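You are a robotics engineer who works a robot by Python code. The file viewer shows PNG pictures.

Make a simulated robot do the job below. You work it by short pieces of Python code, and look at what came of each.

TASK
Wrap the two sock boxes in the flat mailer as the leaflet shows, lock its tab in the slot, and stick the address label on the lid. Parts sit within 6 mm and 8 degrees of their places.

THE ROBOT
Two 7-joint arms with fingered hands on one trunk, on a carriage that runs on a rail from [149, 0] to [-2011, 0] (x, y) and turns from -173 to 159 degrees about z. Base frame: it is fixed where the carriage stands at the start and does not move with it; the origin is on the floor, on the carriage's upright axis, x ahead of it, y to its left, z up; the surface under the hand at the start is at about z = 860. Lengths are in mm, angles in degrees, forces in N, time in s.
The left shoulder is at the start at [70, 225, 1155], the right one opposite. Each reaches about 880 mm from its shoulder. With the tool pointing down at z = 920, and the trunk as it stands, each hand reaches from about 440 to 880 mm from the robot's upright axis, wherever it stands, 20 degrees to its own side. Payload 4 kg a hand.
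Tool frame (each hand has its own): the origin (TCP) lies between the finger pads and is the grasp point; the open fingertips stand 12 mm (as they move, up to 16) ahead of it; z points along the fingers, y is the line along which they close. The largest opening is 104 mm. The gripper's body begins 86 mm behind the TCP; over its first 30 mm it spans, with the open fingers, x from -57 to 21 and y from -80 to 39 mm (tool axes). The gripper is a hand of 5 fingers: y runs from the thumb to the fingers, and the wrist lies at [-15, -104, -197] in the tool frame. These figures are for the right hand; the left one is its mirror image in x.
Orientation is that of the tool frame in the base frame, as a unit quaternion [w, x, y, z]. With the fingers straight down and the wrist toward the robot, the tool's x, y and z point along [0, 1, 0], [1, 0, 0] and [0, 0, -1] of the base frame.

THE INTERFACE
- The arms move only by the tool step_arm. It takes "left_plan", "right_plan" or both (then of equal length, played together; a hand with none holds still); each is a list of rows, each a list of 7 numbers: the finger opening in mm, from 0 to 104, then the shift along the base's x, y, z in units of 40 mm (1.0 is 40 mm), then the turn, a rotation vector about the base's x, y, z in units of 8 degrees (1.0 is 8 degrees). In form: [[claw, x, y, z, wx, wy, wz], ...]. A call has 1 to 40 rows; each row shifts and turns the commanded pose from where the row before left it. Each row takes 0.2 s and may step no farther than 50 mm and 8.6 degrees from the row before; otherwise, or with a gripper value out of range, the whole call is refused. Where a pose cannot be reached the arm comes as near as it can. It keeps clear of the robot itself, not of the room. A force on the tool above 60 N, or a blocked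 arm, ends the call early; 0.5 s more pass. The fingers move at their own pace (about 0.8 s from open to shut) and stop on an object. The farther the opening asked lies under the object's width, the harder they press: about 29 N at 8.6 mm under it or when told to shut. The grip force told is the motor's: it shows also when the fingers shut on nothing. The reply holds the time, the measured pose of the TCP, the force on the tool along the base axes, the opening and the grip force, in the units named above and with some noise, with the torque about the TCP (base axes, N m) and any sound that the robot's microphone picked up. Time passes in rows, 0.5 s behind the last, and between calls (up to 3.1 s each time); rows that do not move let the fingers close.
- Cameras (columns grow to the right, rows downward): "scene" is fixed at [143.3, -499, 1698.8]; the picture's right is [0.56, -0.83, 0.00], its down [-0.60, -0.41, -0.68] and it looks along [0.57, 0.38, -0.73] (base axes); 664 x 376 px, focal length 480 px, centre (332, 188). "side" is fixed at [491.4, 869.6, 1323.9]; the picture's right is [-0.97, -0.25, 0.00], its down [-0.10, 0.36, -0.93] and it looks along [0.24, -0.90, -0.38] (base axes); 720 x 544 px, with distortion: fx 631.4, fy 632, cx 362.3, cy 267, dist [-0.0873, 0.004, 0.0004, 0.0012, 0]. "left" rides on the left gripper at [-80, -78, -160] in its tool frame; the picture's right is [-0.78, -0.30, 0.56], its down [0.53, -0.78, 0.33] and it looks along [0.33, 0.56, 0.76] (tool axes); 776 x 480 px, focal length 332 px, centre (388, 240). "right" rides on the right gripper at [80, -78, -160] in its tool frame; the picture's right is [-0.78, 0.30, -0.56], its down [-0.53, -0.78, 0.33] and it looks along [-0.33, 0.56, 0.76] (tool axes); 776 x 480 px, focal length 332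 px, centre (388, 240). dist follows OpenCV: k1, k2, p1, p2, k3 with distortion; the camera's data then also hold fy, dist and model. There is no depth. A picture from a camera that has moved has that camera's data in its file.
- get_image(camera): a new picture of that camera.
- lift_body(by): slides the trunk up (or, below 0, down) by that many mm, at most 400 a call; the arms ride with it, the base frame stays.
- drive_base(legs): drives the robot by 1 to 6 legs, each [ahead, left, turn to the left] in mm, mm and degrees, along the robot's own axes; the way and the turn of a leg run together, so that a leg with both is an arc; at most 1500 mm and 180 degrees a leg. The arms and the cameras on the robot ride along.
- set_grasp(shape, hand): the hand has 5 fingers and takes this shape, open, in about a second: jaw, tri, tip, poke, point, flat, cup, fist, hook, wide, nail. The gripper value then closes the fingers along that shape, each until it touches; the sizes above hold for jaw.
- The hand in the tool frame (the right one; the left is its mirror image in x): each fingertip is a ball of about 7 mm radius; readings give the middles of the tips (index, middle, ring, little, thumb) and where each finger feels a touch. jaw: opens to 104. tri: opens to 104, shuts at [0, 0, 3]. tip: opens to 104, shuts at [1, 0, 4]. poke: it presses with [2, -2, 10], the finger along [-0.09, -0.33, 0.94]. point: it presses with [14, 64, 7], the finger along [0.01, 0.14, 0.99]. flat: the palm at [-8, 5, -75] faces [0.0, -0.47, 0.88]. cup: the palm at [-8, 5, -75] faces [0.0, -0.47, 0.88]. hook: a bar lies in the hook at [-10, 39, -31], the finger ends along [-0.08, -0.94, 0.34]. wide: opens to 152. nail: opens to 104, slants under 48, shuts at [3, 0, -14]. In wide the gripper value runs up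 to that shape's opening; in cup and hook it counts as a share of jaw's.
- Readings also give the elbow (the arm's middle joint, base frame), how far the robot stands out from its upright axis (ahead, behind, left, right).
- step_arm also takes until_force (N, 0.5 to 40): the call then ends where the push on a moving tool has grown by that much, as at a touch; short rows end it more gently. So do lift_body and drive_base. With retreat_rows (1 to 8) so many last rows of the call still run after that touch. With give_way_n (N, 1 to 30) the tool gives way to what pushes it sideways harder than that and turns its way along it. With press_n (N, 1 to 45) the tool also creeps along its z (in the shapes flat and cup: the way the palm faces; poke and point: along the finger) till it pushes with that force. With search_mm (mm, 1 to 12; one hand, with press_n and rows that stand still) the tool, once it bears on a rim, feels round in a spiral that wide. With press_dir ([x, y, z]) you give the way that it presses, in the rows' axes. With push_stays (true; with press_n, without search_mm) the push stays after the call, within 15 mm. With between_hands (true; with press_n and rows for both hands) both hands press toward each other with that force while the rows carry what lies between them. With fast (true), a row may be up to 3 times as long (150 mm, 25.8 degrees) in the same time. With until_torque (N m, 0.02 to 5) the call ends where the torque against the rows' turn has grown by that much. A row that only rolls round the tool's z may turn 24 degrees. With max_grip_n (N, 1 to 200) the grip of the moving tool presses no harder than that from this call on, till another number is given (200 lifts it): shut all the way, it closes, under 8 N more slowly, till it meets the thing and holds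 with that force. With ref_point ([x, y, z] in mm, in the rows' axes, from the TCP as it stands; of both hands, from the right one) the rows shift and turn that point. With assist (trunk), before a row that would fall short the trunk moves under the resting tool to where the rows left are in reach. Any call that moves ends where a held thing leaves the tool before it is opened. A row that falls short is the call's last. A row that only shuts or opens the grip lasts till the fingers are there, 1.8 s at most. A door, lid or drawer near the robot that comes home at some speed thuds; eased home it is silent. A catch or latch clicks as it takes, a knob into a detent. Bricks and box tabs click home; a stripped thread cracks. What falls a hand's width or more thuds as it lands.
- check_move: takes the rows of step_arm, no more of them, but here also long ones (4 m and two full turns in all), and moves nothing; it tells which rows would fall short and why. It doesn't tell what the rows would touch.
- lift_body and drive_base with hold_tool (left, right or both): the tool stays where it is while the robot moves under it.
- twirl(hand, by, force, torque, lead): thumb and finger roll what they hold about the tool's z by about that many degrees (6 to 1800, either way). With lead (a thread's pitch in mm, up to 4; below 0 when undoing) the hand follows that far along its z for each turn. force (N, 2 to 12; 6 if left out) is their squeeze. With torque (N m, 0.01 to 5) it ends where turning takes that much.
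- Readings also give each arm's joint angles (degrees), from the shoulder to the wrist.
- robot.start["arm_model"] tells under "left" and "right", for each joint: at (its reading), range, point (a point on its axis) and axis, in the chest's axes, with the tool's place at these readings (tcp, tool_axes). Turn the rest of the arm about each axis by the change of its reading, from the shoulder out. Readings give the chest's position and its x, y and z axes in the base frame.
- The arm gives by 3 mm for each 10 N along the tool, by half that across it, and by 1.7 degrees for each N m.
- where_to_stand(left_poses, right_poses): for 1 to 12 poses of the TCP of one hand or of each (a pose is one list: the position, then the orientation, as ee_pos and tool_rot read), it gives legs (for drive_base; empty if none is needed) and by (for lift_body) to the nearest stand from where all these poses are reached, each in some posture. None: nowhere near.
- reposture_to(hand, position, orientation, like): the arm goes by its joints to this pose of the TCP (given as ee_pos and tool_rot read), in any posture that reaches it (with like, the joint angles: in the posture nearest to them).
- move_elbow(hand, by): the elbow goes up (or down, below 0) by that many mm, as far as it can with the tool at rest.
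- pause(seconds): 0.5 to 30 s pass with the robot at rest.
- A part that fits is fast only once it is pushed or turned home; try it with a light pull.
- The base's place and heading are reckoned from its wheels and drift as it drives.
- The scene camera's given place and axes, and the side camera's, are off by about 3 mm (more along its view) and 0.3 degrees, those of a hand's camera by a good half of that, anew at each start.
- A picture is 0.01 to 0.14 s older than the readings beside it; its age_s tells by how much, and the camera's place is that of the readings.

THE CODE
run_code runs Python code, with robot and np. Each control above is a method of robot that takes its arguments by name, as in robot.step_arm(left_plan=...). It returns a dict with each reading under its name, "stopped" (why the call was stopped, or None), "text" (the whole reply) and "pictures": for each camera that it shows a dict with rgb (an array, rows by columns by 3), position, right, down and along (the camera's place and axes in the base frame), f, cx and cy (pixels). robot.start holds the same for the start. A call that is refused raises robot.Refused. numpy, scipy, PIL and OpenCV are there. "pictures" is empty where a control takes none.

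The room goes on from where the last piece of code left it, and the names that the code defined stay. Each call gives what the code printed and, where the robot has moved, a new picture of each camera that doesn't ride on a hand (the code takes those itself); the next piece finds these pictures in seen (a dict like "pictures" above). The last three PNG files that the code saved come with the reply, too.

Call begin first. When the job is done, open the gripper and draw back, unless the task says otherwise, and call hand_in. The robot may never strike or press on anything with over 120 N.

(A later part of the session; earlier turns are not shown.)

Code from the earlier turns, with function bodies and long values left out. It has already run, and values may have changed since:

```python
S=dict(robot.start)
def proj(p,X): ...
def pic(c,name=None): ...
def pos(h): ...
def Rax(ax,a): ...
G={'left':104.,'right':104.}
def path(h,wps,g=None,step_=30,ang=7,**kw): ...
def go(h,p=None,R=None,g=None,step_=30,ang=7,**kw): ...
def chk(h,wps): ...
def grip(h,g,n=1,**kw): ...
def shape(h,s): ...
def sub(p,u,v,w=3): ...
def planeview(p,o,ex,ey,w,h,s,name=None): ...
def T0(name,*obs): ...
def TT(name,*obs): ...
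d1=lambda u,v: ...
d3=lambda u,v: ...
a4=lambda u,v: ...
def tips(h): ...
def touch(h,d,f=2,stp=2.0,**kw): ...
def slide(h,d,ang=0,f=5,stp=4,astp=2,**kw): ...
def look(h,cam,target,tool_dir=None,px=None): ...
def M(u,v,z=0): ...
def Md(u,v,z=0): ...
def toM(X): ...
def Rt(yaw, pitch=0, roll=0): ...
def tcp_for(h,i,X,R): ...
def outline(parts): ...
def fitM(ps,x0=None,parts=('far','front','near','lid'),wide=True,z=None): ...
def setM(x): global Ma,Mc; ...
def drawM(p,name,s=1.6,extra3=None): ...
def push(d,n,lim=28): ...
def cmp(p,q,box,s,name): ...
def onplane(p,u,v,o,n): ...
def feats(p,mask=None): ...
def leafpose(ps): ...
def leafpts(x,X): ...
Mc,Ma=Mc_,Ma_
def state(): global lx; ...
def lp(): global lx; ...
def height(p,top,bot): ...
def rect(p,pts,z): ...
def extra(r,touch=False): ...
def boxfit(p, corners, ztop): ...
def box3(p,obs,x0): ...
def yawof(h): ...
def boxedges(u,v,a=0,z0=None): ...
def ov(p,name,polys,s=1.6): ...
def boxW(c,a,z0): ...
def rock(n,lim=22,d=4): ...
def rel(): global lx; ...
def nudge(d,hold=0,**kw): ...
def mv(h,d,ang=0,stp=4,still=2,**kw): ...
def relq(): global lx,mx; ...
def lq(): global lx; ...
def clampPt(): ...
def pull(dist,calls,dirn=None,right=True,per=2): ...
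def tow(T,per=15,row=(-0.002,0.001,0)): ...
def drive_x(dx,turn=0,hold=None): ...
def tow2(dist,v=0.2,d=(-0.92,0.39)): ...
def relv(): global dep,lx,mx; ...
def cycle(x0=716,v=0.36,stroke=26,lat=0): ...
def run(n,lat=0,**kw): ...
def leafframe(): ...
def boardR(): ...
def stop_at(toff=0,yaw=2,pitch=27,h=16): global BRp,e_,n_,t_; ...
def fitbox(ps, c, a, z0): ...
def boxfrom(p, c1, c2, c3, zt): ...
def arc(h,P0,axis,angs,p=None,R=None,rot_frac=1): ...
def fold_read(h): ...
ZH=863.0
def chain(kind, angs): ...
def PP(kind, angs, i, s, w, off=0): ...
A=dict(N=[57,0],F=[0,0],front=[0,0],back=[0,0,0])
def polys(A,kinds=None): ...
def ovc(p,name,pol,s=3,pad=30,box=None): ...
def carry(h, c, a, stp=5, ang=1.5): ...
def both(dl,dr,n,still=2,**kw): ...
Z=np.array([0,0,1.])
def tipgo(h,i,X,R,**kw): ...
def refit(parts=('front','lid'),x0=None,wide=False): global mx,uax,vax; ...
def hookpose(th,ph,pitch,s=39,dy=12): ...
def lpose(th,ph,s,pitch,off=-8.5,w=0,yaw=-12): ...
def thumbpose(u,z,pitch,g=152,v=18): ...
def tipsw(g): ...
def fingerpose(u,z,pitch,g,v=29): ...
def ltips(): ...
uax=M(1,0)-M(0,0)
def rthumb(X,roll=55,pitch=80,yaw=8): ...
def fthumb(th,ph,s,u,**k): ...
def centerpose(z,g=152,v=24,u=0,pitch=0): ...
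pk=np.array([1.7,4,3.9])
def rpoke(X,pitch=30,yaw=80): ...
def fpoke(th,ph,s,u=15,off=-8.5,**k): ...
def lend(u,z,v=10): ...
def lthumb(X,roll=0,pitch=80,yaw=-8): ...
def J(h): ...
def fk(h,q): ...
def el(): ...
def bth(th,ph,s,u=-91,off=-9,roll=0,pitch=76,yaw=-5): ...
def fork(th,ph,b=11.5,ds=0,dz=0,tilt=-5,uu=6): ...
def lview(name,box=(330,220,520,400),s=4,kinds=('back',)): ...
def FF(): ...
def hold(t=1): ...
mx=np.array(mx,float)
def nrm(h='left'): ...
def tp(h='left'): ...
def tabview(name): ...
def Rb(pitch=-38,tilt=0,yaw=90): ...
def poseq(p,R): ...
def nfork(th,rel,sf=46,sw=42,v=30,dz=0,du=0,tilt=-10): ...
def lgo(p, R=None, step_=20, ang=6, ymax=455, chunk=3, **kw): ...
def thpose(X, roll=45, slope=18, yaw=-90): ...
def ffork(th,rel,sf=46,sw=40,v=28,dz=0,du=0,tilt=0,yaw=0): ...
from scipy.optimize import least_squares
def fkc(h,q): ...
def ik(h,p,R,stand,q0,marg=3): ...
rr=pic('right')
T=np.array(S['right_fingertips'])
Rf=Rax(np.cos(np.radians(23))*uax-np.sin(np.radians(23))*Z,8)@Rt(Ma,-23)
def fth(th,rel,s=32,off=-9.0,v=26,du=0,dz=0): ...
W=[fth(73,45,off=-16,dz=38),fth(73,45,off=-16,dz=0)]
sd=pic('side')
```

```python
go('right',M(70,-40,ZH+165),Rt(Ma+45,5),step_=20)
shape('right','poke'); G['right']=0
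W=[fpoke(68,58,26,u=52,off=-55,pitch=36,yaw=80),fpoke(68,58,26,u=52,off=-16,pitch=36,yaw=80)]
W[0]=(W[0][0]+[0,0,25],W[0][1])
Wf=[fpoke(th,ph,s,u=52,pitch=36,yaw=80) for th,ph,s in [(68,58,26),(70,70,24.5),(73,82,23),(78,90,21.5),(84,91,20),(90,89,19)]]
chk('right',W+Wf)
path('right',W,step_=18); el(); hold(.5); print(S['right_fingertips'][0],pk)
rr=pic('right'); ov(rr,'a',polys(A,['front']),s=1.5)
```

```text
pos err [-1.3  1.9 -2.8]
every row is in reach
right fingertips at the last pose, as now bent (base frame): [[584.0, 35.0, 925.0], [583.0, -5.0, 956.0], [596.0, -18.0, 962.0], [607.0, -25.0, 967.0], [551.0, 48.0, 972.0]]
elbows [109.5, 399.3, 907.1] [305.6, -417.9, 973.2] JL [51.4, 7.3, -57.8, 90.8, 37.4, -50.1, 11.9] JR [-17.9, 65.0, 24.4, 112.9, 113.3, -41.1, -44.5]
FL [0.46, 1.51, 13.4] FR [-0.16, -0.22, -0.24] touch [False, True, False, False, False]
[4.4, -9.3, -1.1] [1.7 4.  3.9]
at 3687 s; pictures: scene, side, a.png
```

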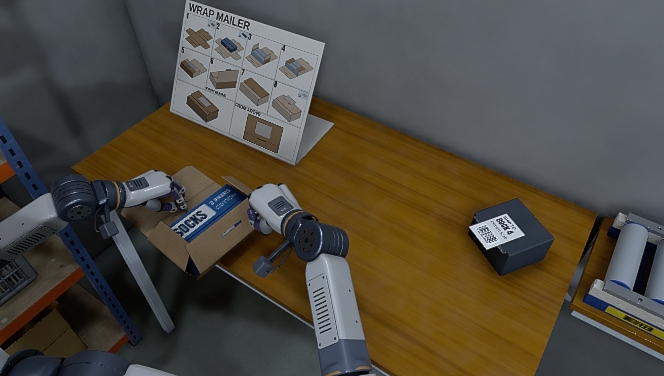

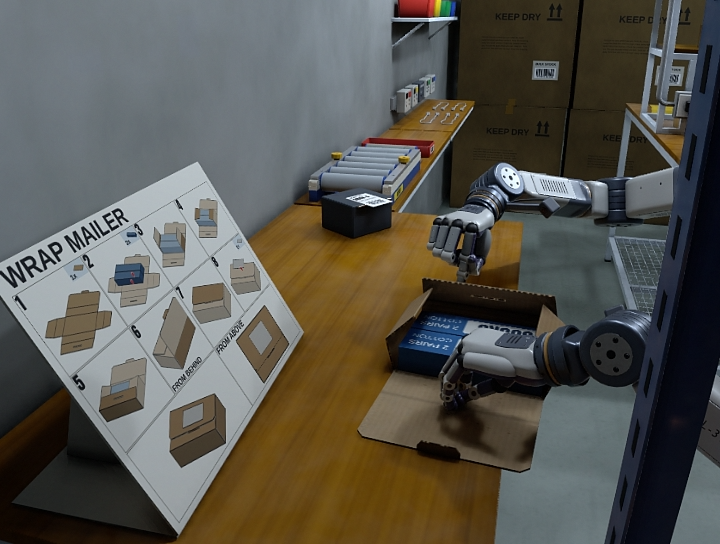

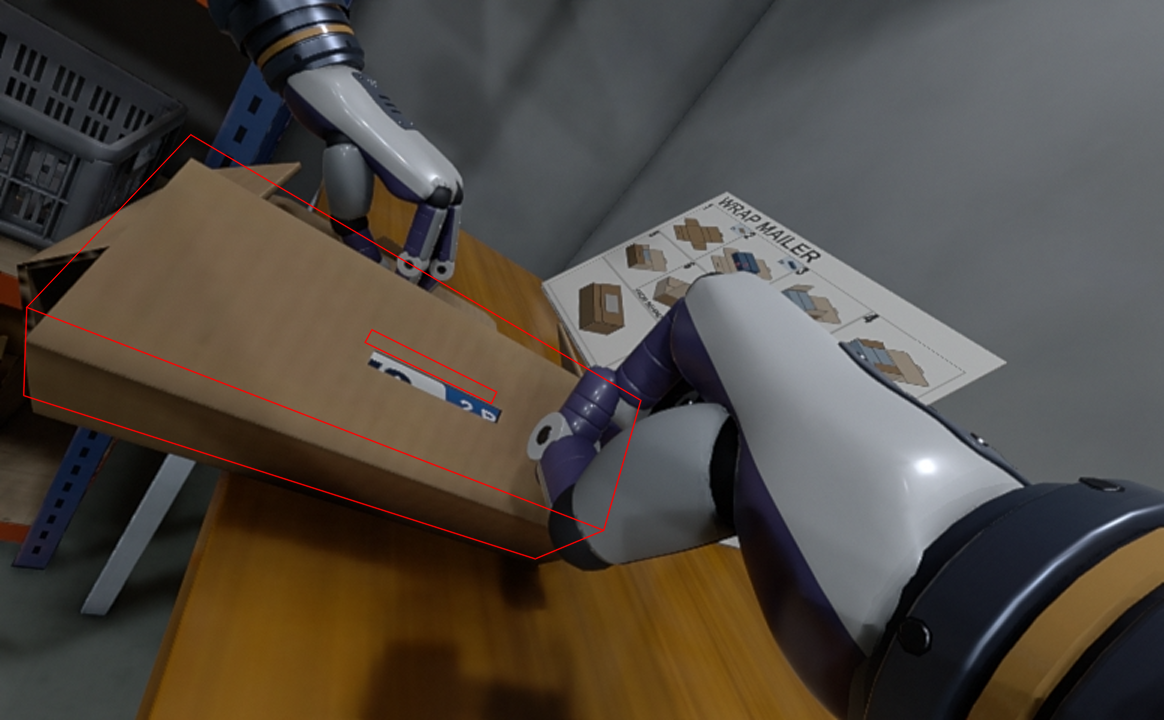

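```python
print(S['right_fingertips'])
go('right',pos('right')+[0,-12,10],step_=10); grip('right',104,3); print(S['right_fingertips'])
rr=pic('right'); l=pic('left'); ov(rr,'a',polys(A,['front']),s=2); ov(l,'b',polys(A,['front','N','back']),s=1.5)
sc=pic('scene'); ovc(sc,'c',polys(A,['front'])+[[t-[0,0,3],t+[0,0,3]] for t in tips('right')],s=6,box=(160,160,320,290))
```

```text
[[4.4, -9.3, -1.1], [-9.1, -2.7, -47.1], [-24.8, -6.8, -55.3], [-37.2, -8.8, -62.7], [15.7, 6.8, -39.2]]
[[4.4, -9.3, -1.1], [-9.1, -2.7, -47.1], [-24.8, -6.8, -55.3], [-37.2, -8.8, -62.7], [15.7, 6.8, -39.2]]
at 3693 s; pictures: scene, side, a.png, b.png, c.png
```

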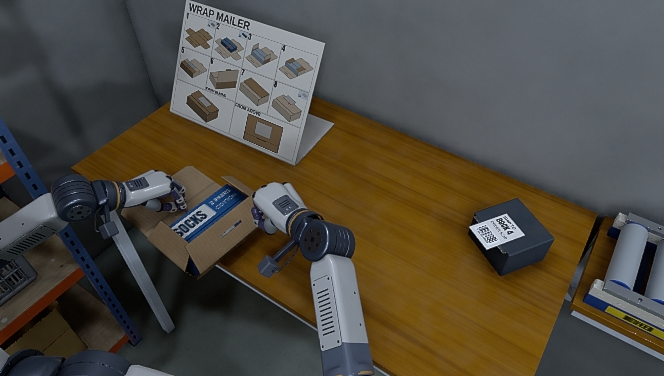

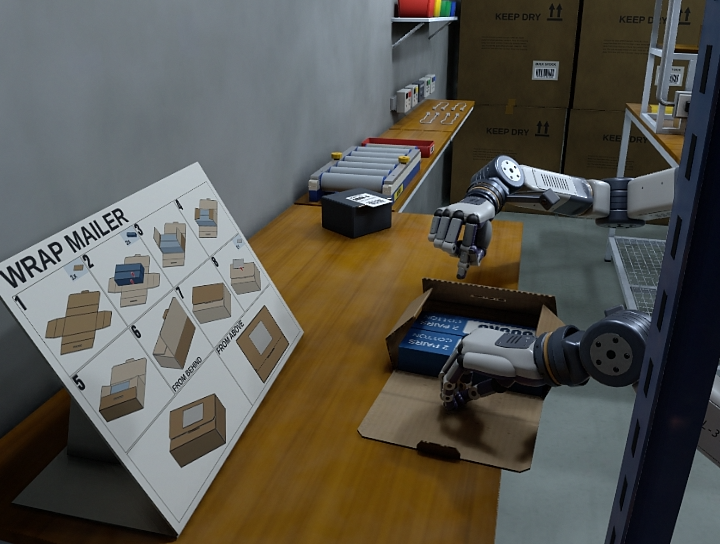

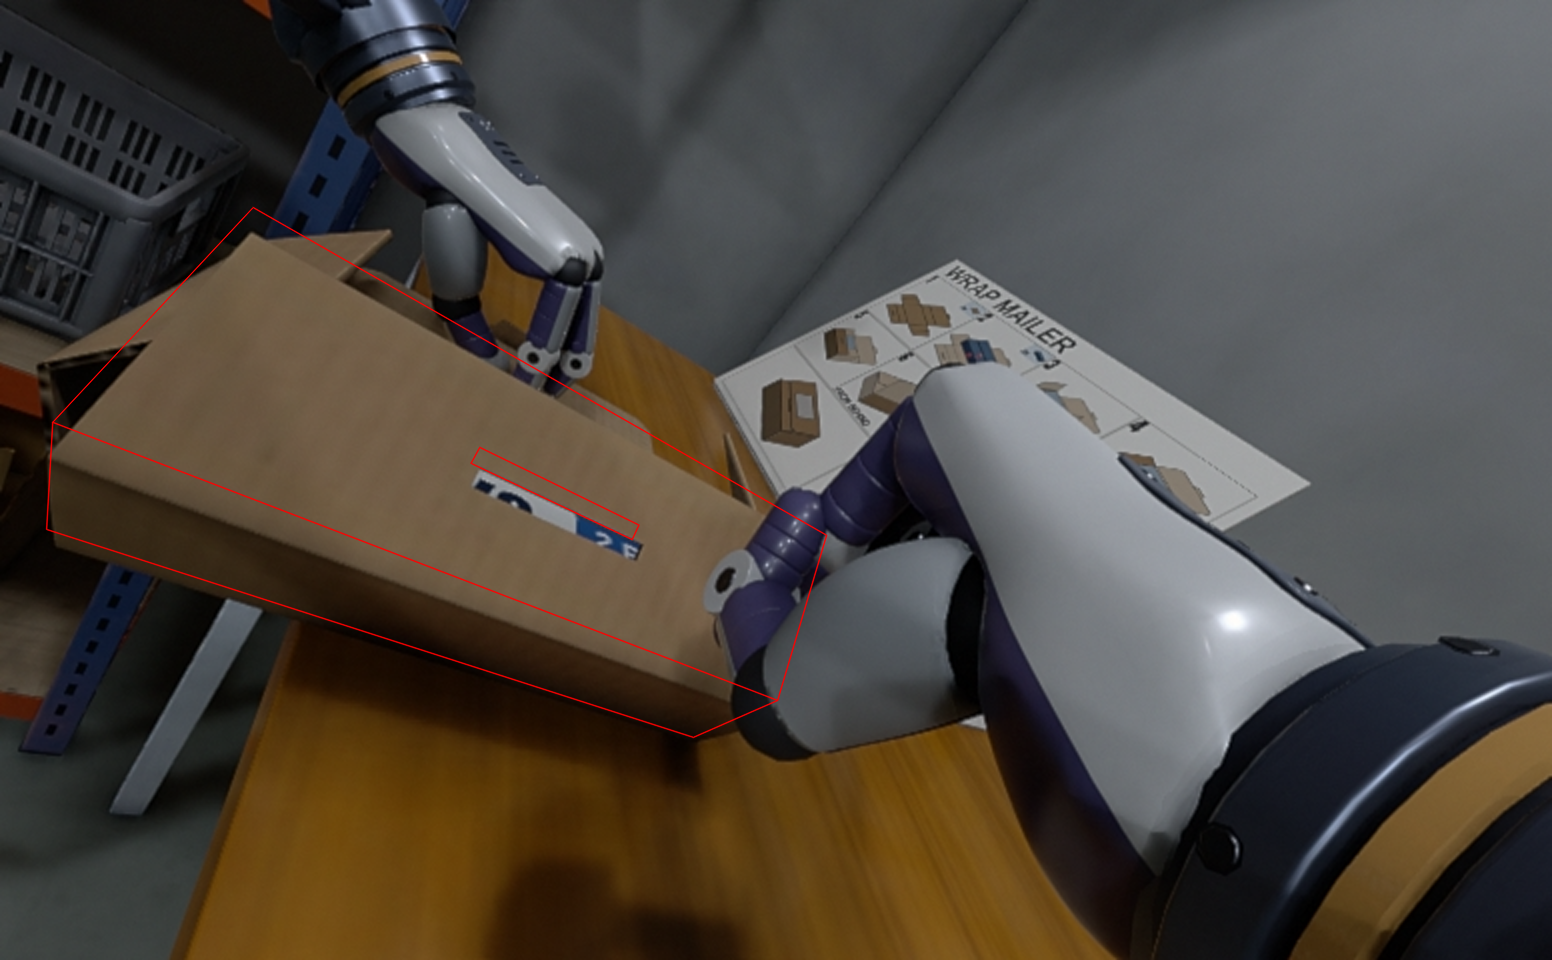

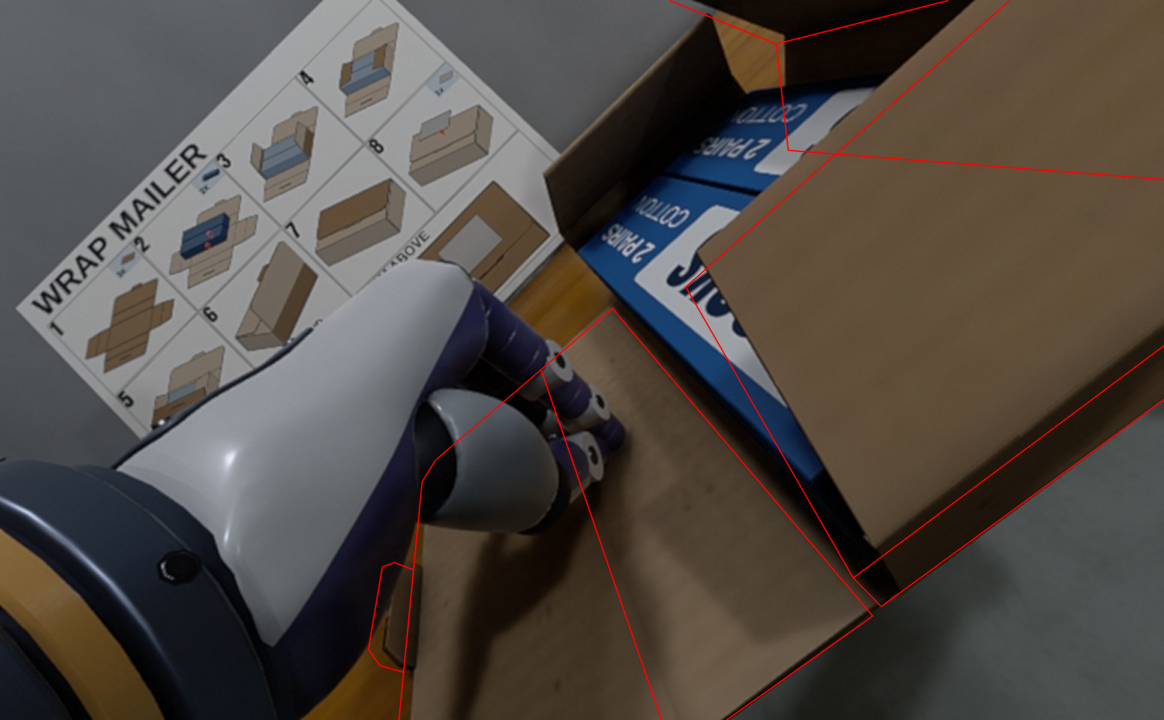

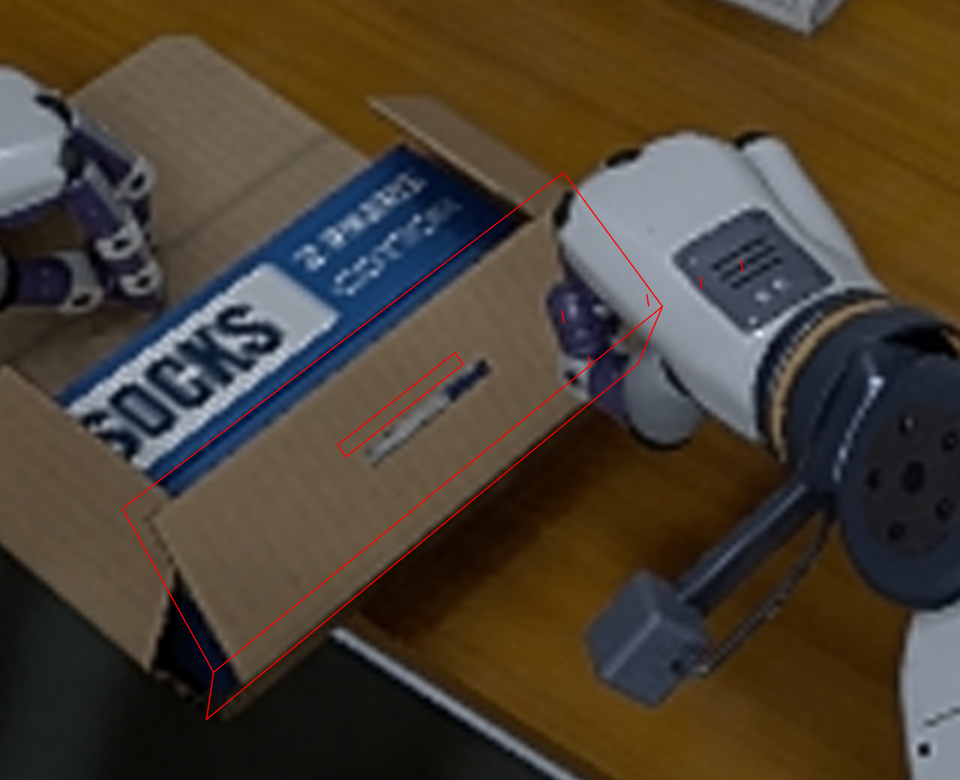

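```python
obs=[(rr,lambda a:PP('front',a[:2],1,0,-101.5,off=-1.25),(52/2,460/2)),(rr,lambda a:PP('front',a[:2],1,62,-95.5,off=-1.25),(250/2,234/2)),(rr,lambda a:PP('front',a[:2],0,0,-101.5,off=-1.25),(57/2,547/2)),
 (rr,lambda a:PP('front',a[:2],1,a[3],-26,off=-1.25),(482/2,470/2)),(rr,lambda a:PP('front',a[:2],1,a[2],-26,off=-1.25),(472/2,487/2)),(rr,lambda a:PP('front',a[:2],1,a[2],26,off=-1.25),(637/2,560/2)),(rr,lambda a:PP('front',a[:2],1,a[3],26,off=-1.25),(643/2,544/2)),
 (rr,lambda a:PP('front',a[:2],0,0,101.5,off=-1.25),(697/2,740/2)),
 (l,lambda a:M(101.5,63.7,ZH+1.25),(615/1.5,308/1.5)),(l,lambda a:M(-101.5,63.7,ZH+1.25),(878/1.5,603/1.5))]
m0=np.array(mx)
def res(x):
    setM(m0+x[4:7]); return np.concatenate([proj(p,[f(x)])[0]-np.array(uv) for p,f,uv in obs])
s=least_squares(res,[62,66,29.5,34.5,0,0,0]); print(s.x,np.round(s.fun,1)); setM(m0)
go('right',pos('right')+[0,-25,55],step_=15)
shape('right','jaw'); hold(1); shape('right','poke'); hold(1); print(S['right_fingertips'])
```

```text
[62.  68.  29.  34.3  2.1 -0.9  1.2] [-2.3 -1.8  1.4  0.6 -1.7 -0.7  1.   0.5  1.6  0.7  0.1  0.1  0.4  0.2  1.3 -0.  -4.1  0.1 -0.1 -0.4]
FL [0.26, 1.13, 13.4] FR [0.12, -0.15, -0.11] touch [False, True, False, False, False]
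FL [0.24, 1.21, 13.62] FR [-0.21, -0.06, 0.18] touch [False, True, False, False, False]
[[3.6, -2.4, 1.9], [-8.9, -4.1, -46.9], [-25.1, -6.1, -54.7], [-36.8, -8.7, -62.1], [6.5, -3.6, -41.3]]
at 3699 s; pictures: scene, side
```

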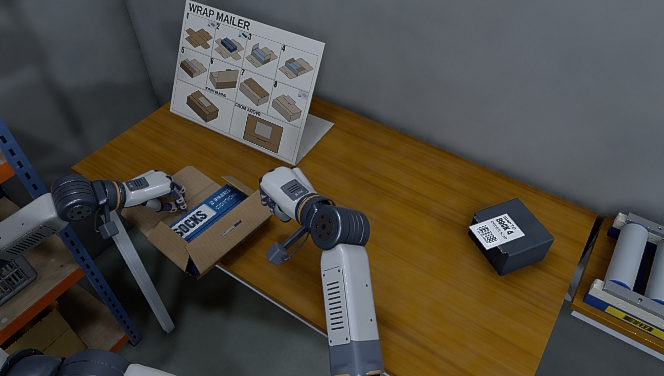

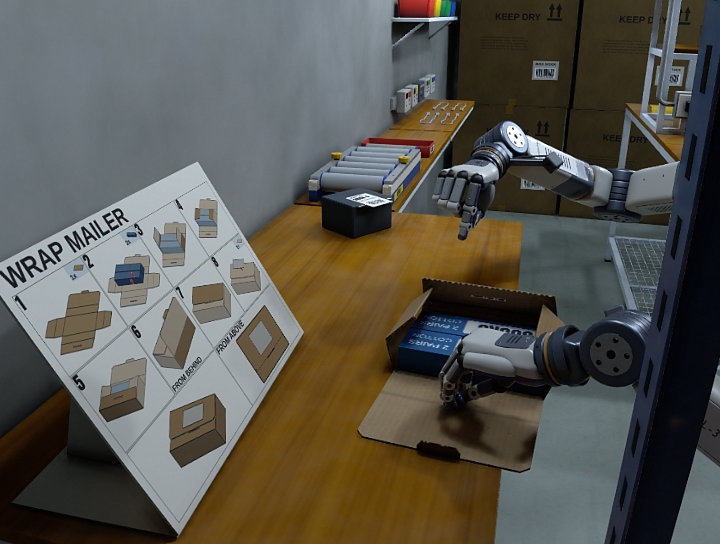

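```python
mx=m0+s.x[4:7]; setM(mx); uax=M(1,0)-M(0,0); vax=M(0,1)-M(0,0); pk=np.array([3.3,-3.2,1.6])
def fp(th,ph,s,off=-9.0): return fpoke(th,ph,s,u=52,pitch=36,yaw=80,off=off)
path('right',[fp(62,68,27,off=-30),fp(62,68,26,off=-12)],step_=12); hold(.5)
for a in [(62,68,26),(64,78,25),(70,87,23.5)]: go('right',*fp(*a),step_=2.5)
hold(.5); A['front']=[70,87]; tp('right')
sd=pic('side'); ovc(sd,'a',polys(A,['front']),s=5,box=(350,250,580,400))
rr=pic('right'); ov(rr,'b',polys(A,['front']),s=1.5)
```

```text
FL [0.3, 1.03, 13.66] FR [-0.2, 0.03, -0.13] touch [False, True, False, False, False]
FL [0.86, 1.41, 12.95] FR [-0.17, -1.66, 3.69] touch [False, True, False, False, False]
[[53.0, -56.4, 929.0], [58.3, -92.9, 965.7], [73.2, -101.8, 970.9], [83.6, -110.1, 975.4], [44.6, -86.8, 961.6]] 0.0 0.1
at 3706 s; pictures: scene, side, a.png, b.png
```

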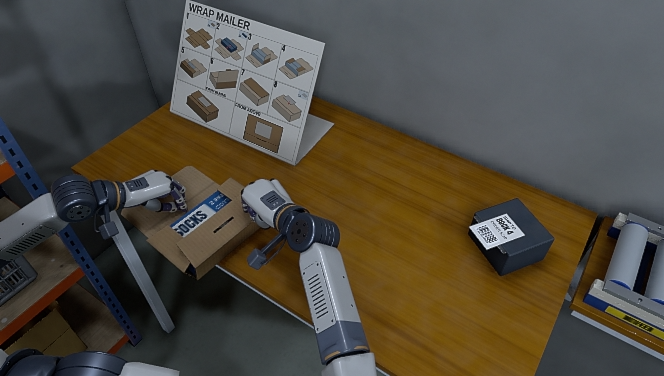

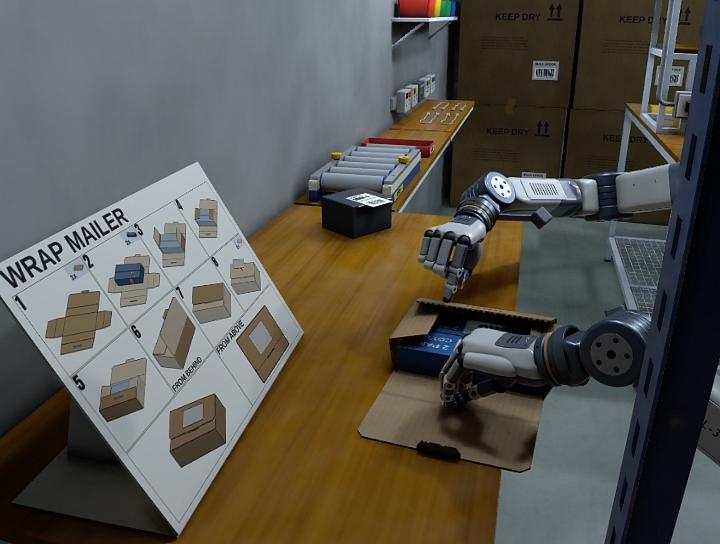

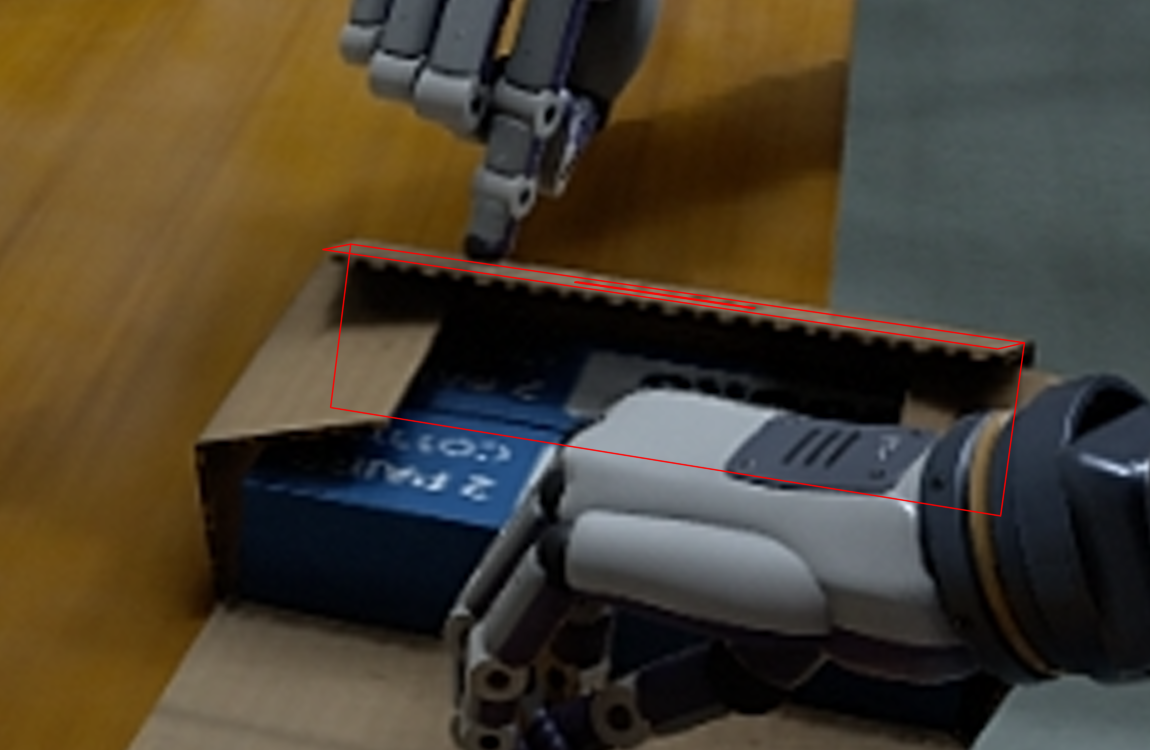

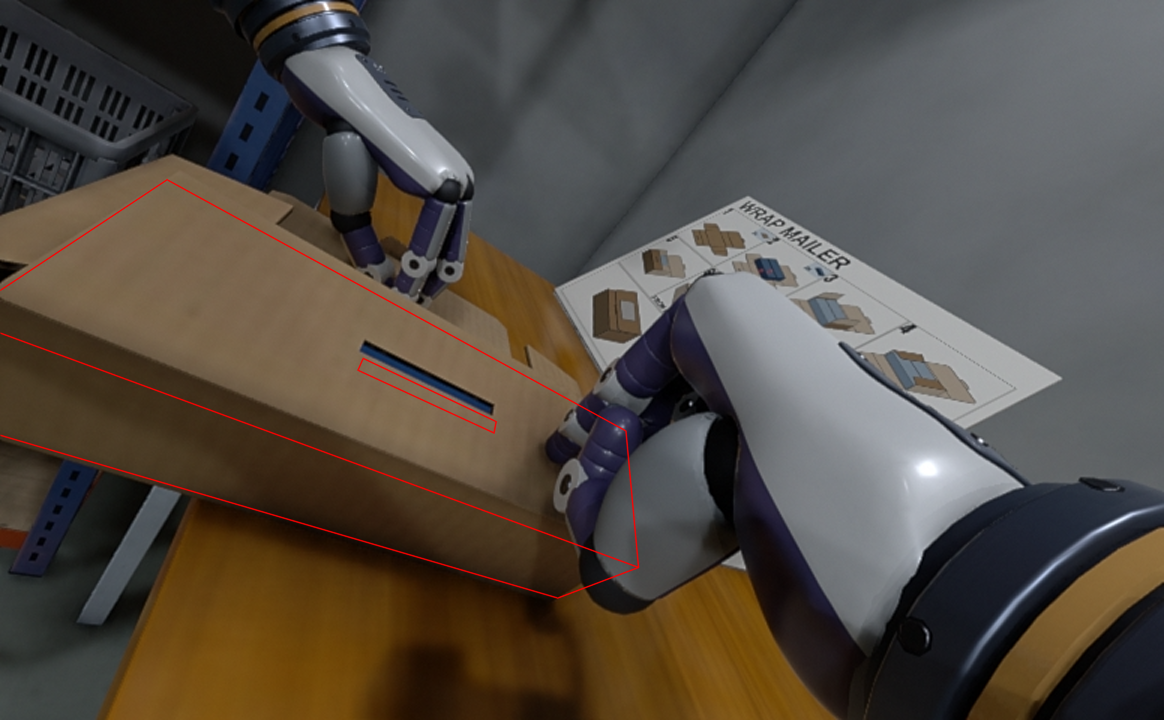

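```python
for a in [(78,88,20),(84,90,18.5),(90,88,18)]:
    go('right',*fp(*a),step_=2); hold(.5)
A.update(front=[90,88],N=[88,90],F=[88,90]); tp('right')
sd=pic('side'); ovc(sd,'a',polys(A,['front','F','N']),s=5,box=(350,250,580,400))
rr=pic('right'); ov(rr,'b',polys(A,['front']),s=1.5); l=pic('left'); ov(l,'c',polys(A,['front','N','F']),s=1.5)
```

```text
FL [0.71, 1.02, 12.89] FR [-0.11, -0.51, 4.13] touch [False, True, False, False, False]
FL [0.83, 1.51, 12.81] FR [1.21, -2.26, 4.17] touch [False, True, False, False, False]
FL [1.01, 1.5, 13.26] FR [-0.43, -2.15, 2.03] touch [False, True, False, False, False]
[[54.0, -41.7, 926.9], [58.5, -77.6, 963.5], [73.3, -86.6, 968.6], [83.7, -95.0, 973.0], [44.8, -70.6, 959.0]] 0.0 0.1
at 3710 s; pictures: scene, side, a.png, b.png, c.png
```

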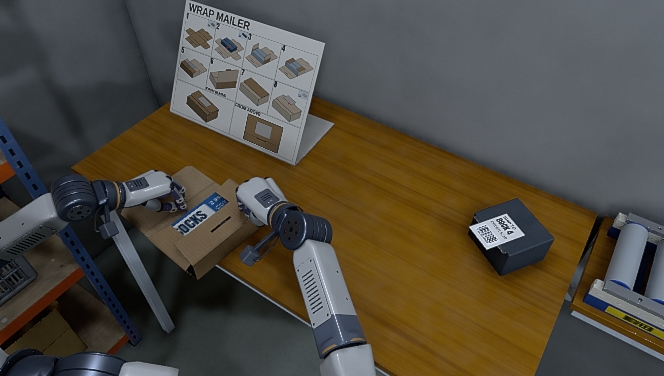

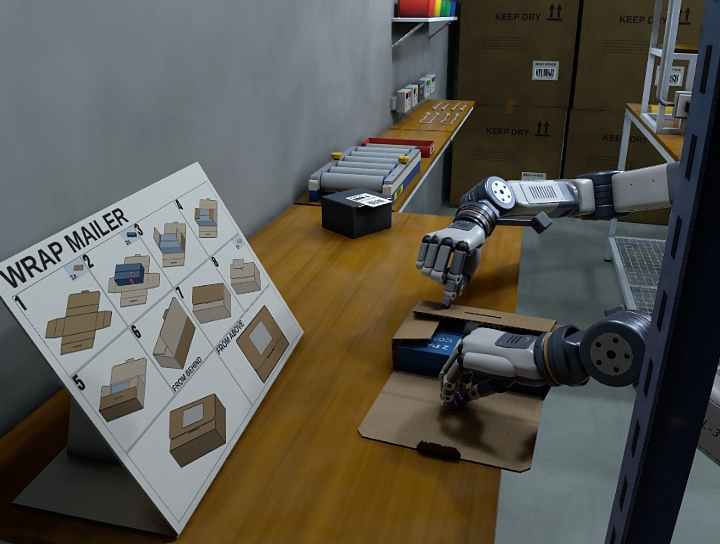

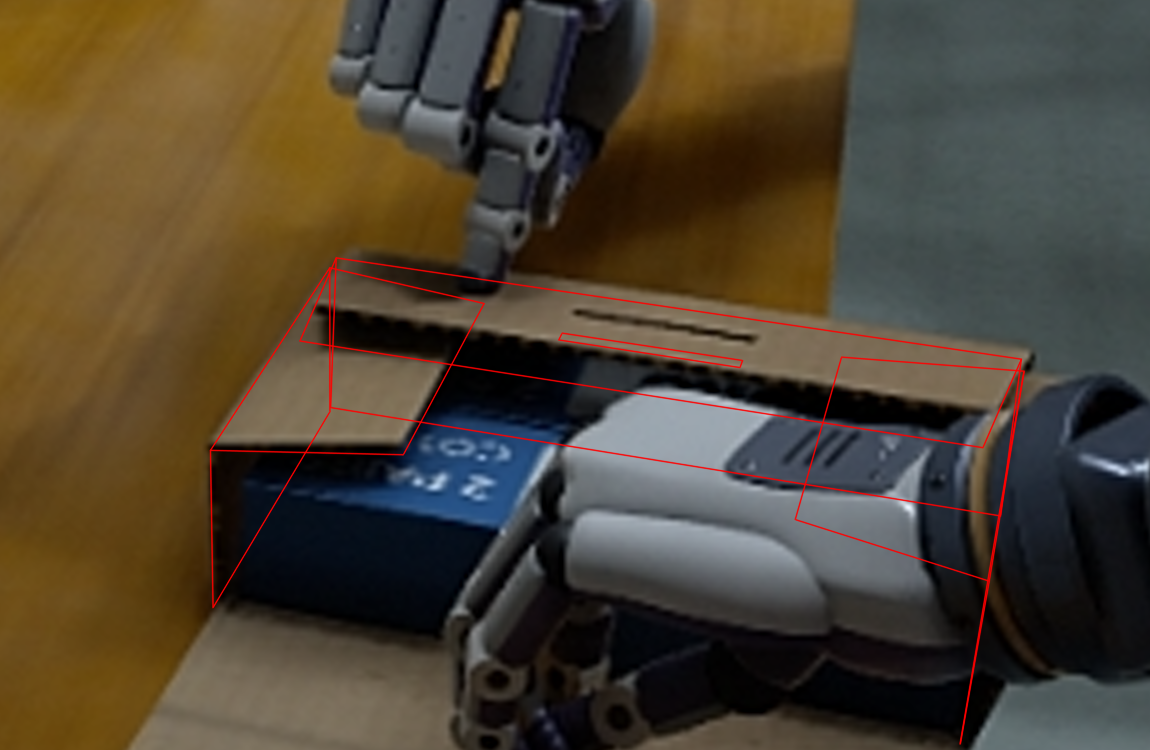

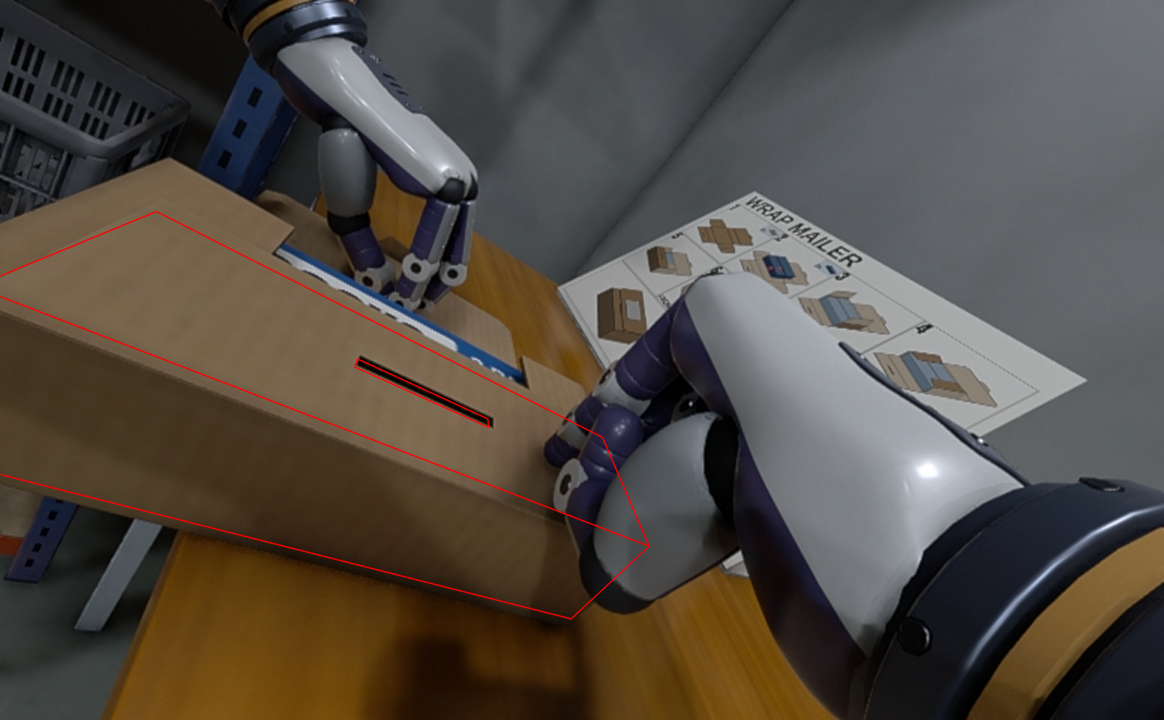

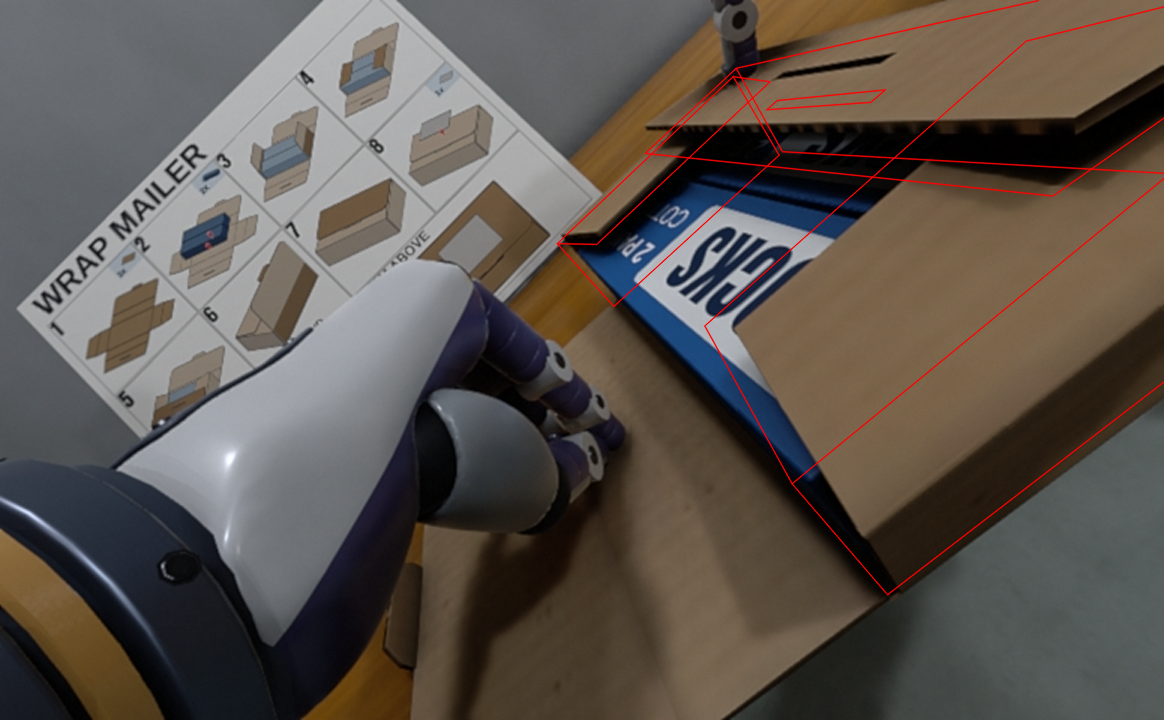

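```python
for i in range(3): mv('right',-2*Z-0.8*vax,stp=1,still=3)
tp('right')
sd=pic('side'); ovc(sd,'a',polys(A,['front','F','N']),s=5,box=(350,250,580,400))
rr=pic('right'); ov(rr,'b',polys(A,['front']),s=1.5); l=pic('left'); ov(l,'c',polys(A,['front','N','F']),s=1.5)
```

```text
[585.2  29.8 925. ] [-0.3, -0.76, 4.35] [0.03, 0.04, -0.03]
[587.2  28.9 924.2] [0.84, 1.16, 4.83] [0.03, -0.01, 0.0]
[587.7  28.  925.4] [2.6, 2.13, 7.63] [0.07, 0.08, -0.04]
[[49.1, -49.1, 921.8], [59.4, -78.7, 961.1], [74.2, -87.7, 966.3], [84.6, -96.1, 970.8], [45.7, -71.8, 956.5]] 0.0 0.1
at 3715 s; pictures: scene, side, a.png, b.png, c.png
```

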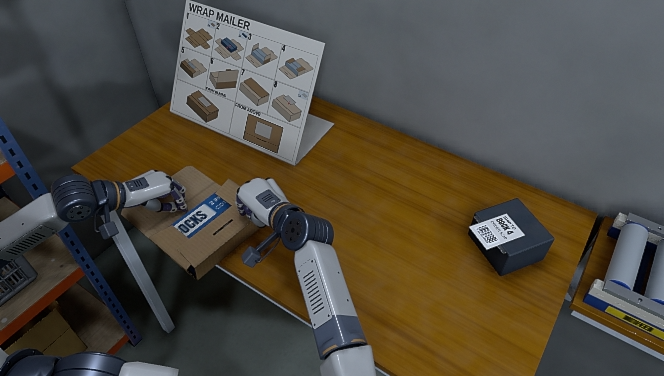

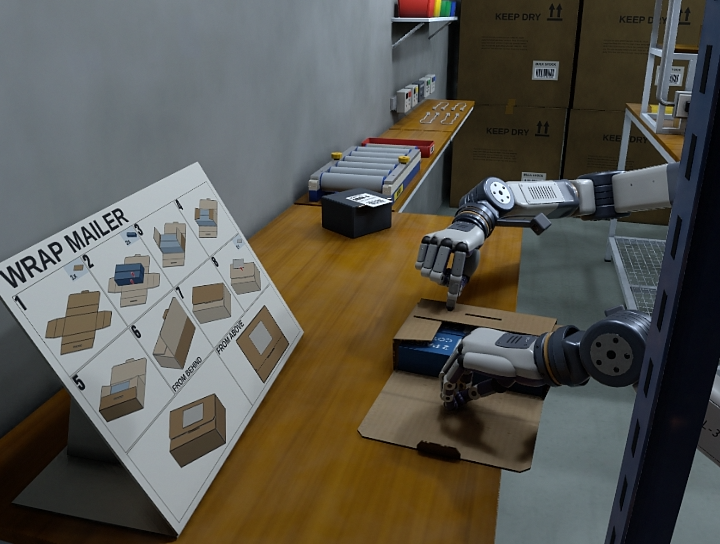

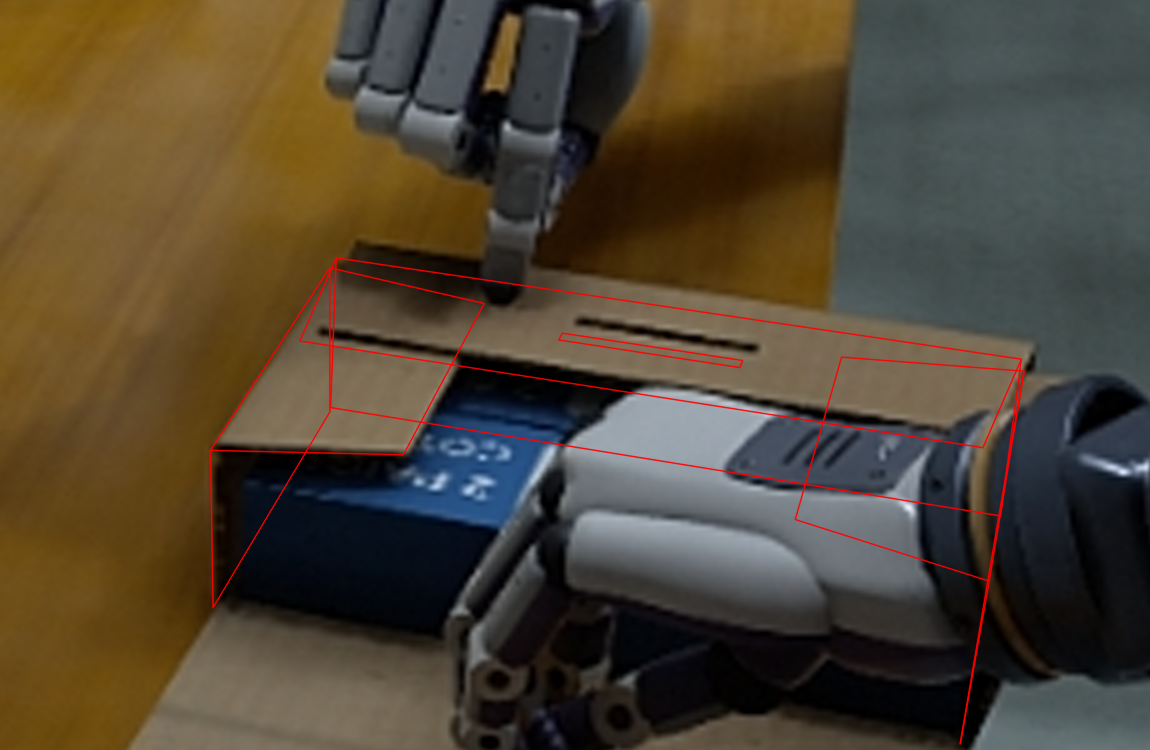

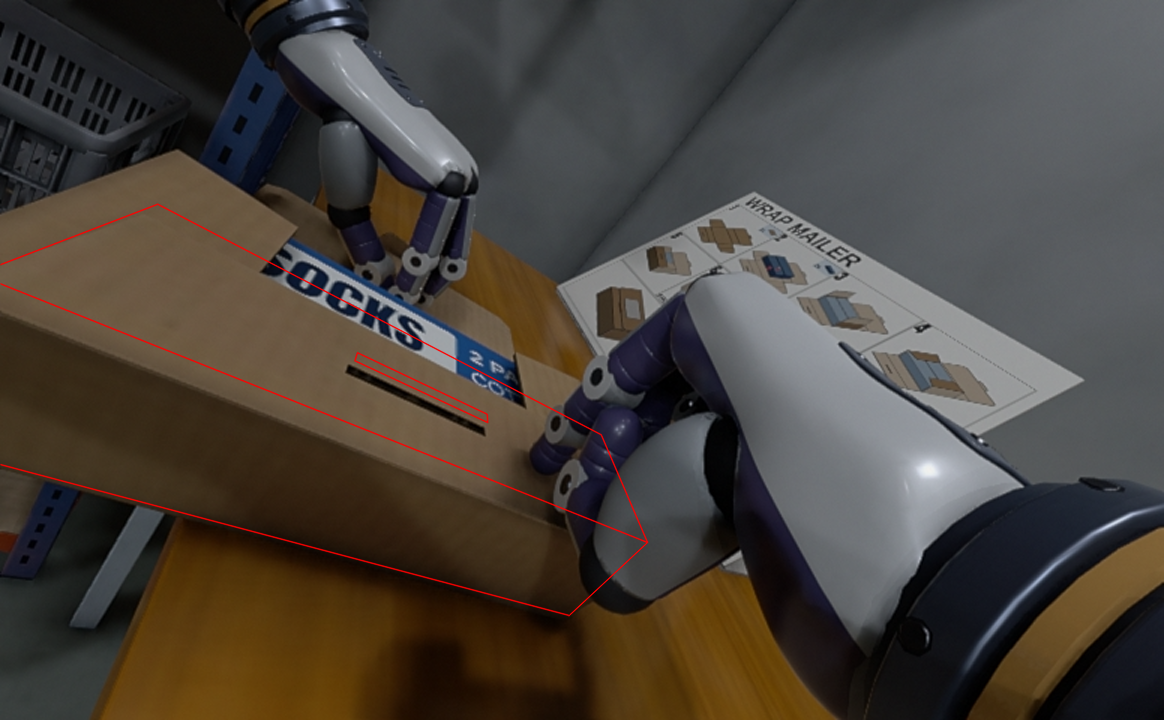

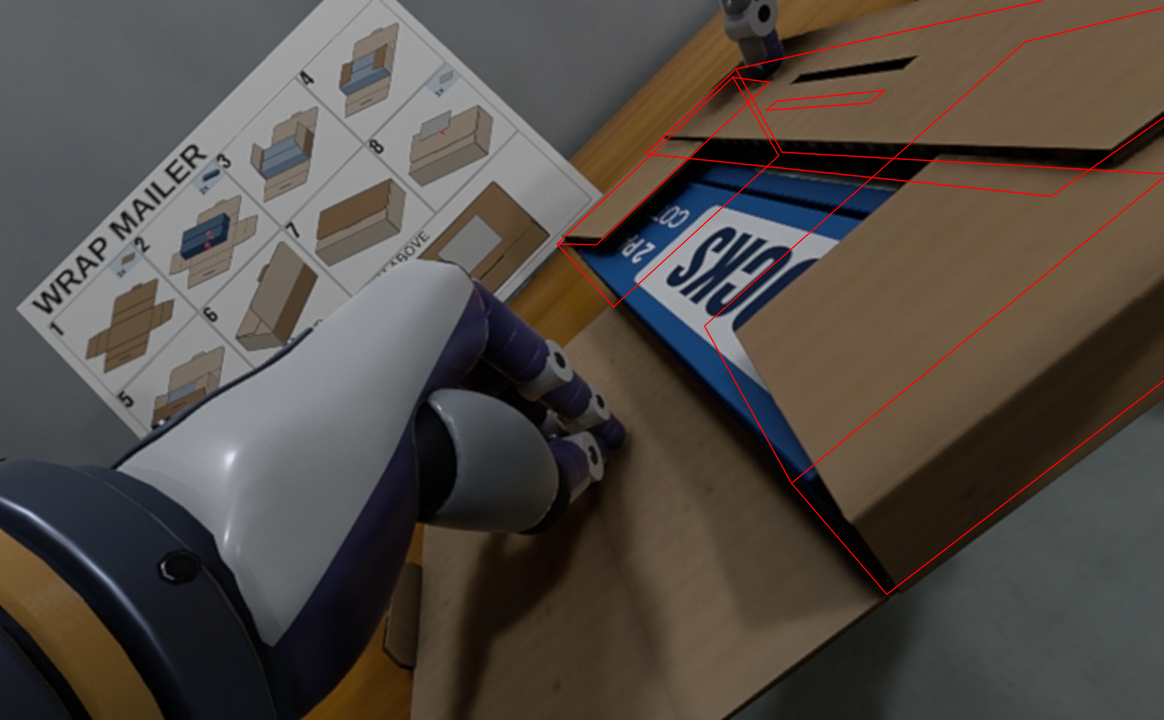

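```python
p0=pos('right')
path('right',[(p0+8*Z,None),(p0+22*Z-14*vax,None),(p0+50*Z-60*vax,None)],step_=6)
shape('right','jaw'); grip('right',17,3); TR=np.array(S['right_fingertips']); print(TR)
rr=pic('right'); l=pic('left'); A['front']=[66,68]; ov(rr,'a',polys(A,['front']),s=1.5)
Rq=Rt(Ma+90,45); Rq=Rax(Rq[:,1],-4)@Rq
fR=TR[:3].mean(0)
def ff(th,ph,s,off=-8.8,u=52): return (PP('front',[th,ph],1,s,u,off=off)-Rq@fR,Rq)
p,R=ff(90,90,13); print(np.round([np.r_[toM(p+R@t)[:2],(p+R@t)[2]-ZH] for t in TR],1).tolist())
chk('right',[ff(66,68,19,off=-30),ff(66,68,19),ff(90,90,13)])
```

```text
[[  5.3  15.6   3.9]
 [-11.1  15.6   3.3]
 [-27.1  16.    2. ]
 [-42.6  18.4 -12.6]
 [ -0.3 -15.6   3. ]]
[[35.8, -49.4, 58.6], [52.1, -50.6, 59.8], [68.0, -52.1, 61.8], [82.5, -61.4, 74.6], [41.4, -72.4, 37.5]]
every row is in reach
right fingertips at the last pose, as now bent (base frame): [[565.0, 28.0, 922.0], [582.0, 26.0, 923.0], [598.0, 22.0, 926.0], [612.0, 13.0, 938.0], [569.0, 5.0, 901.0]]
at 3722 s; pictures: scene, side, a.png
```

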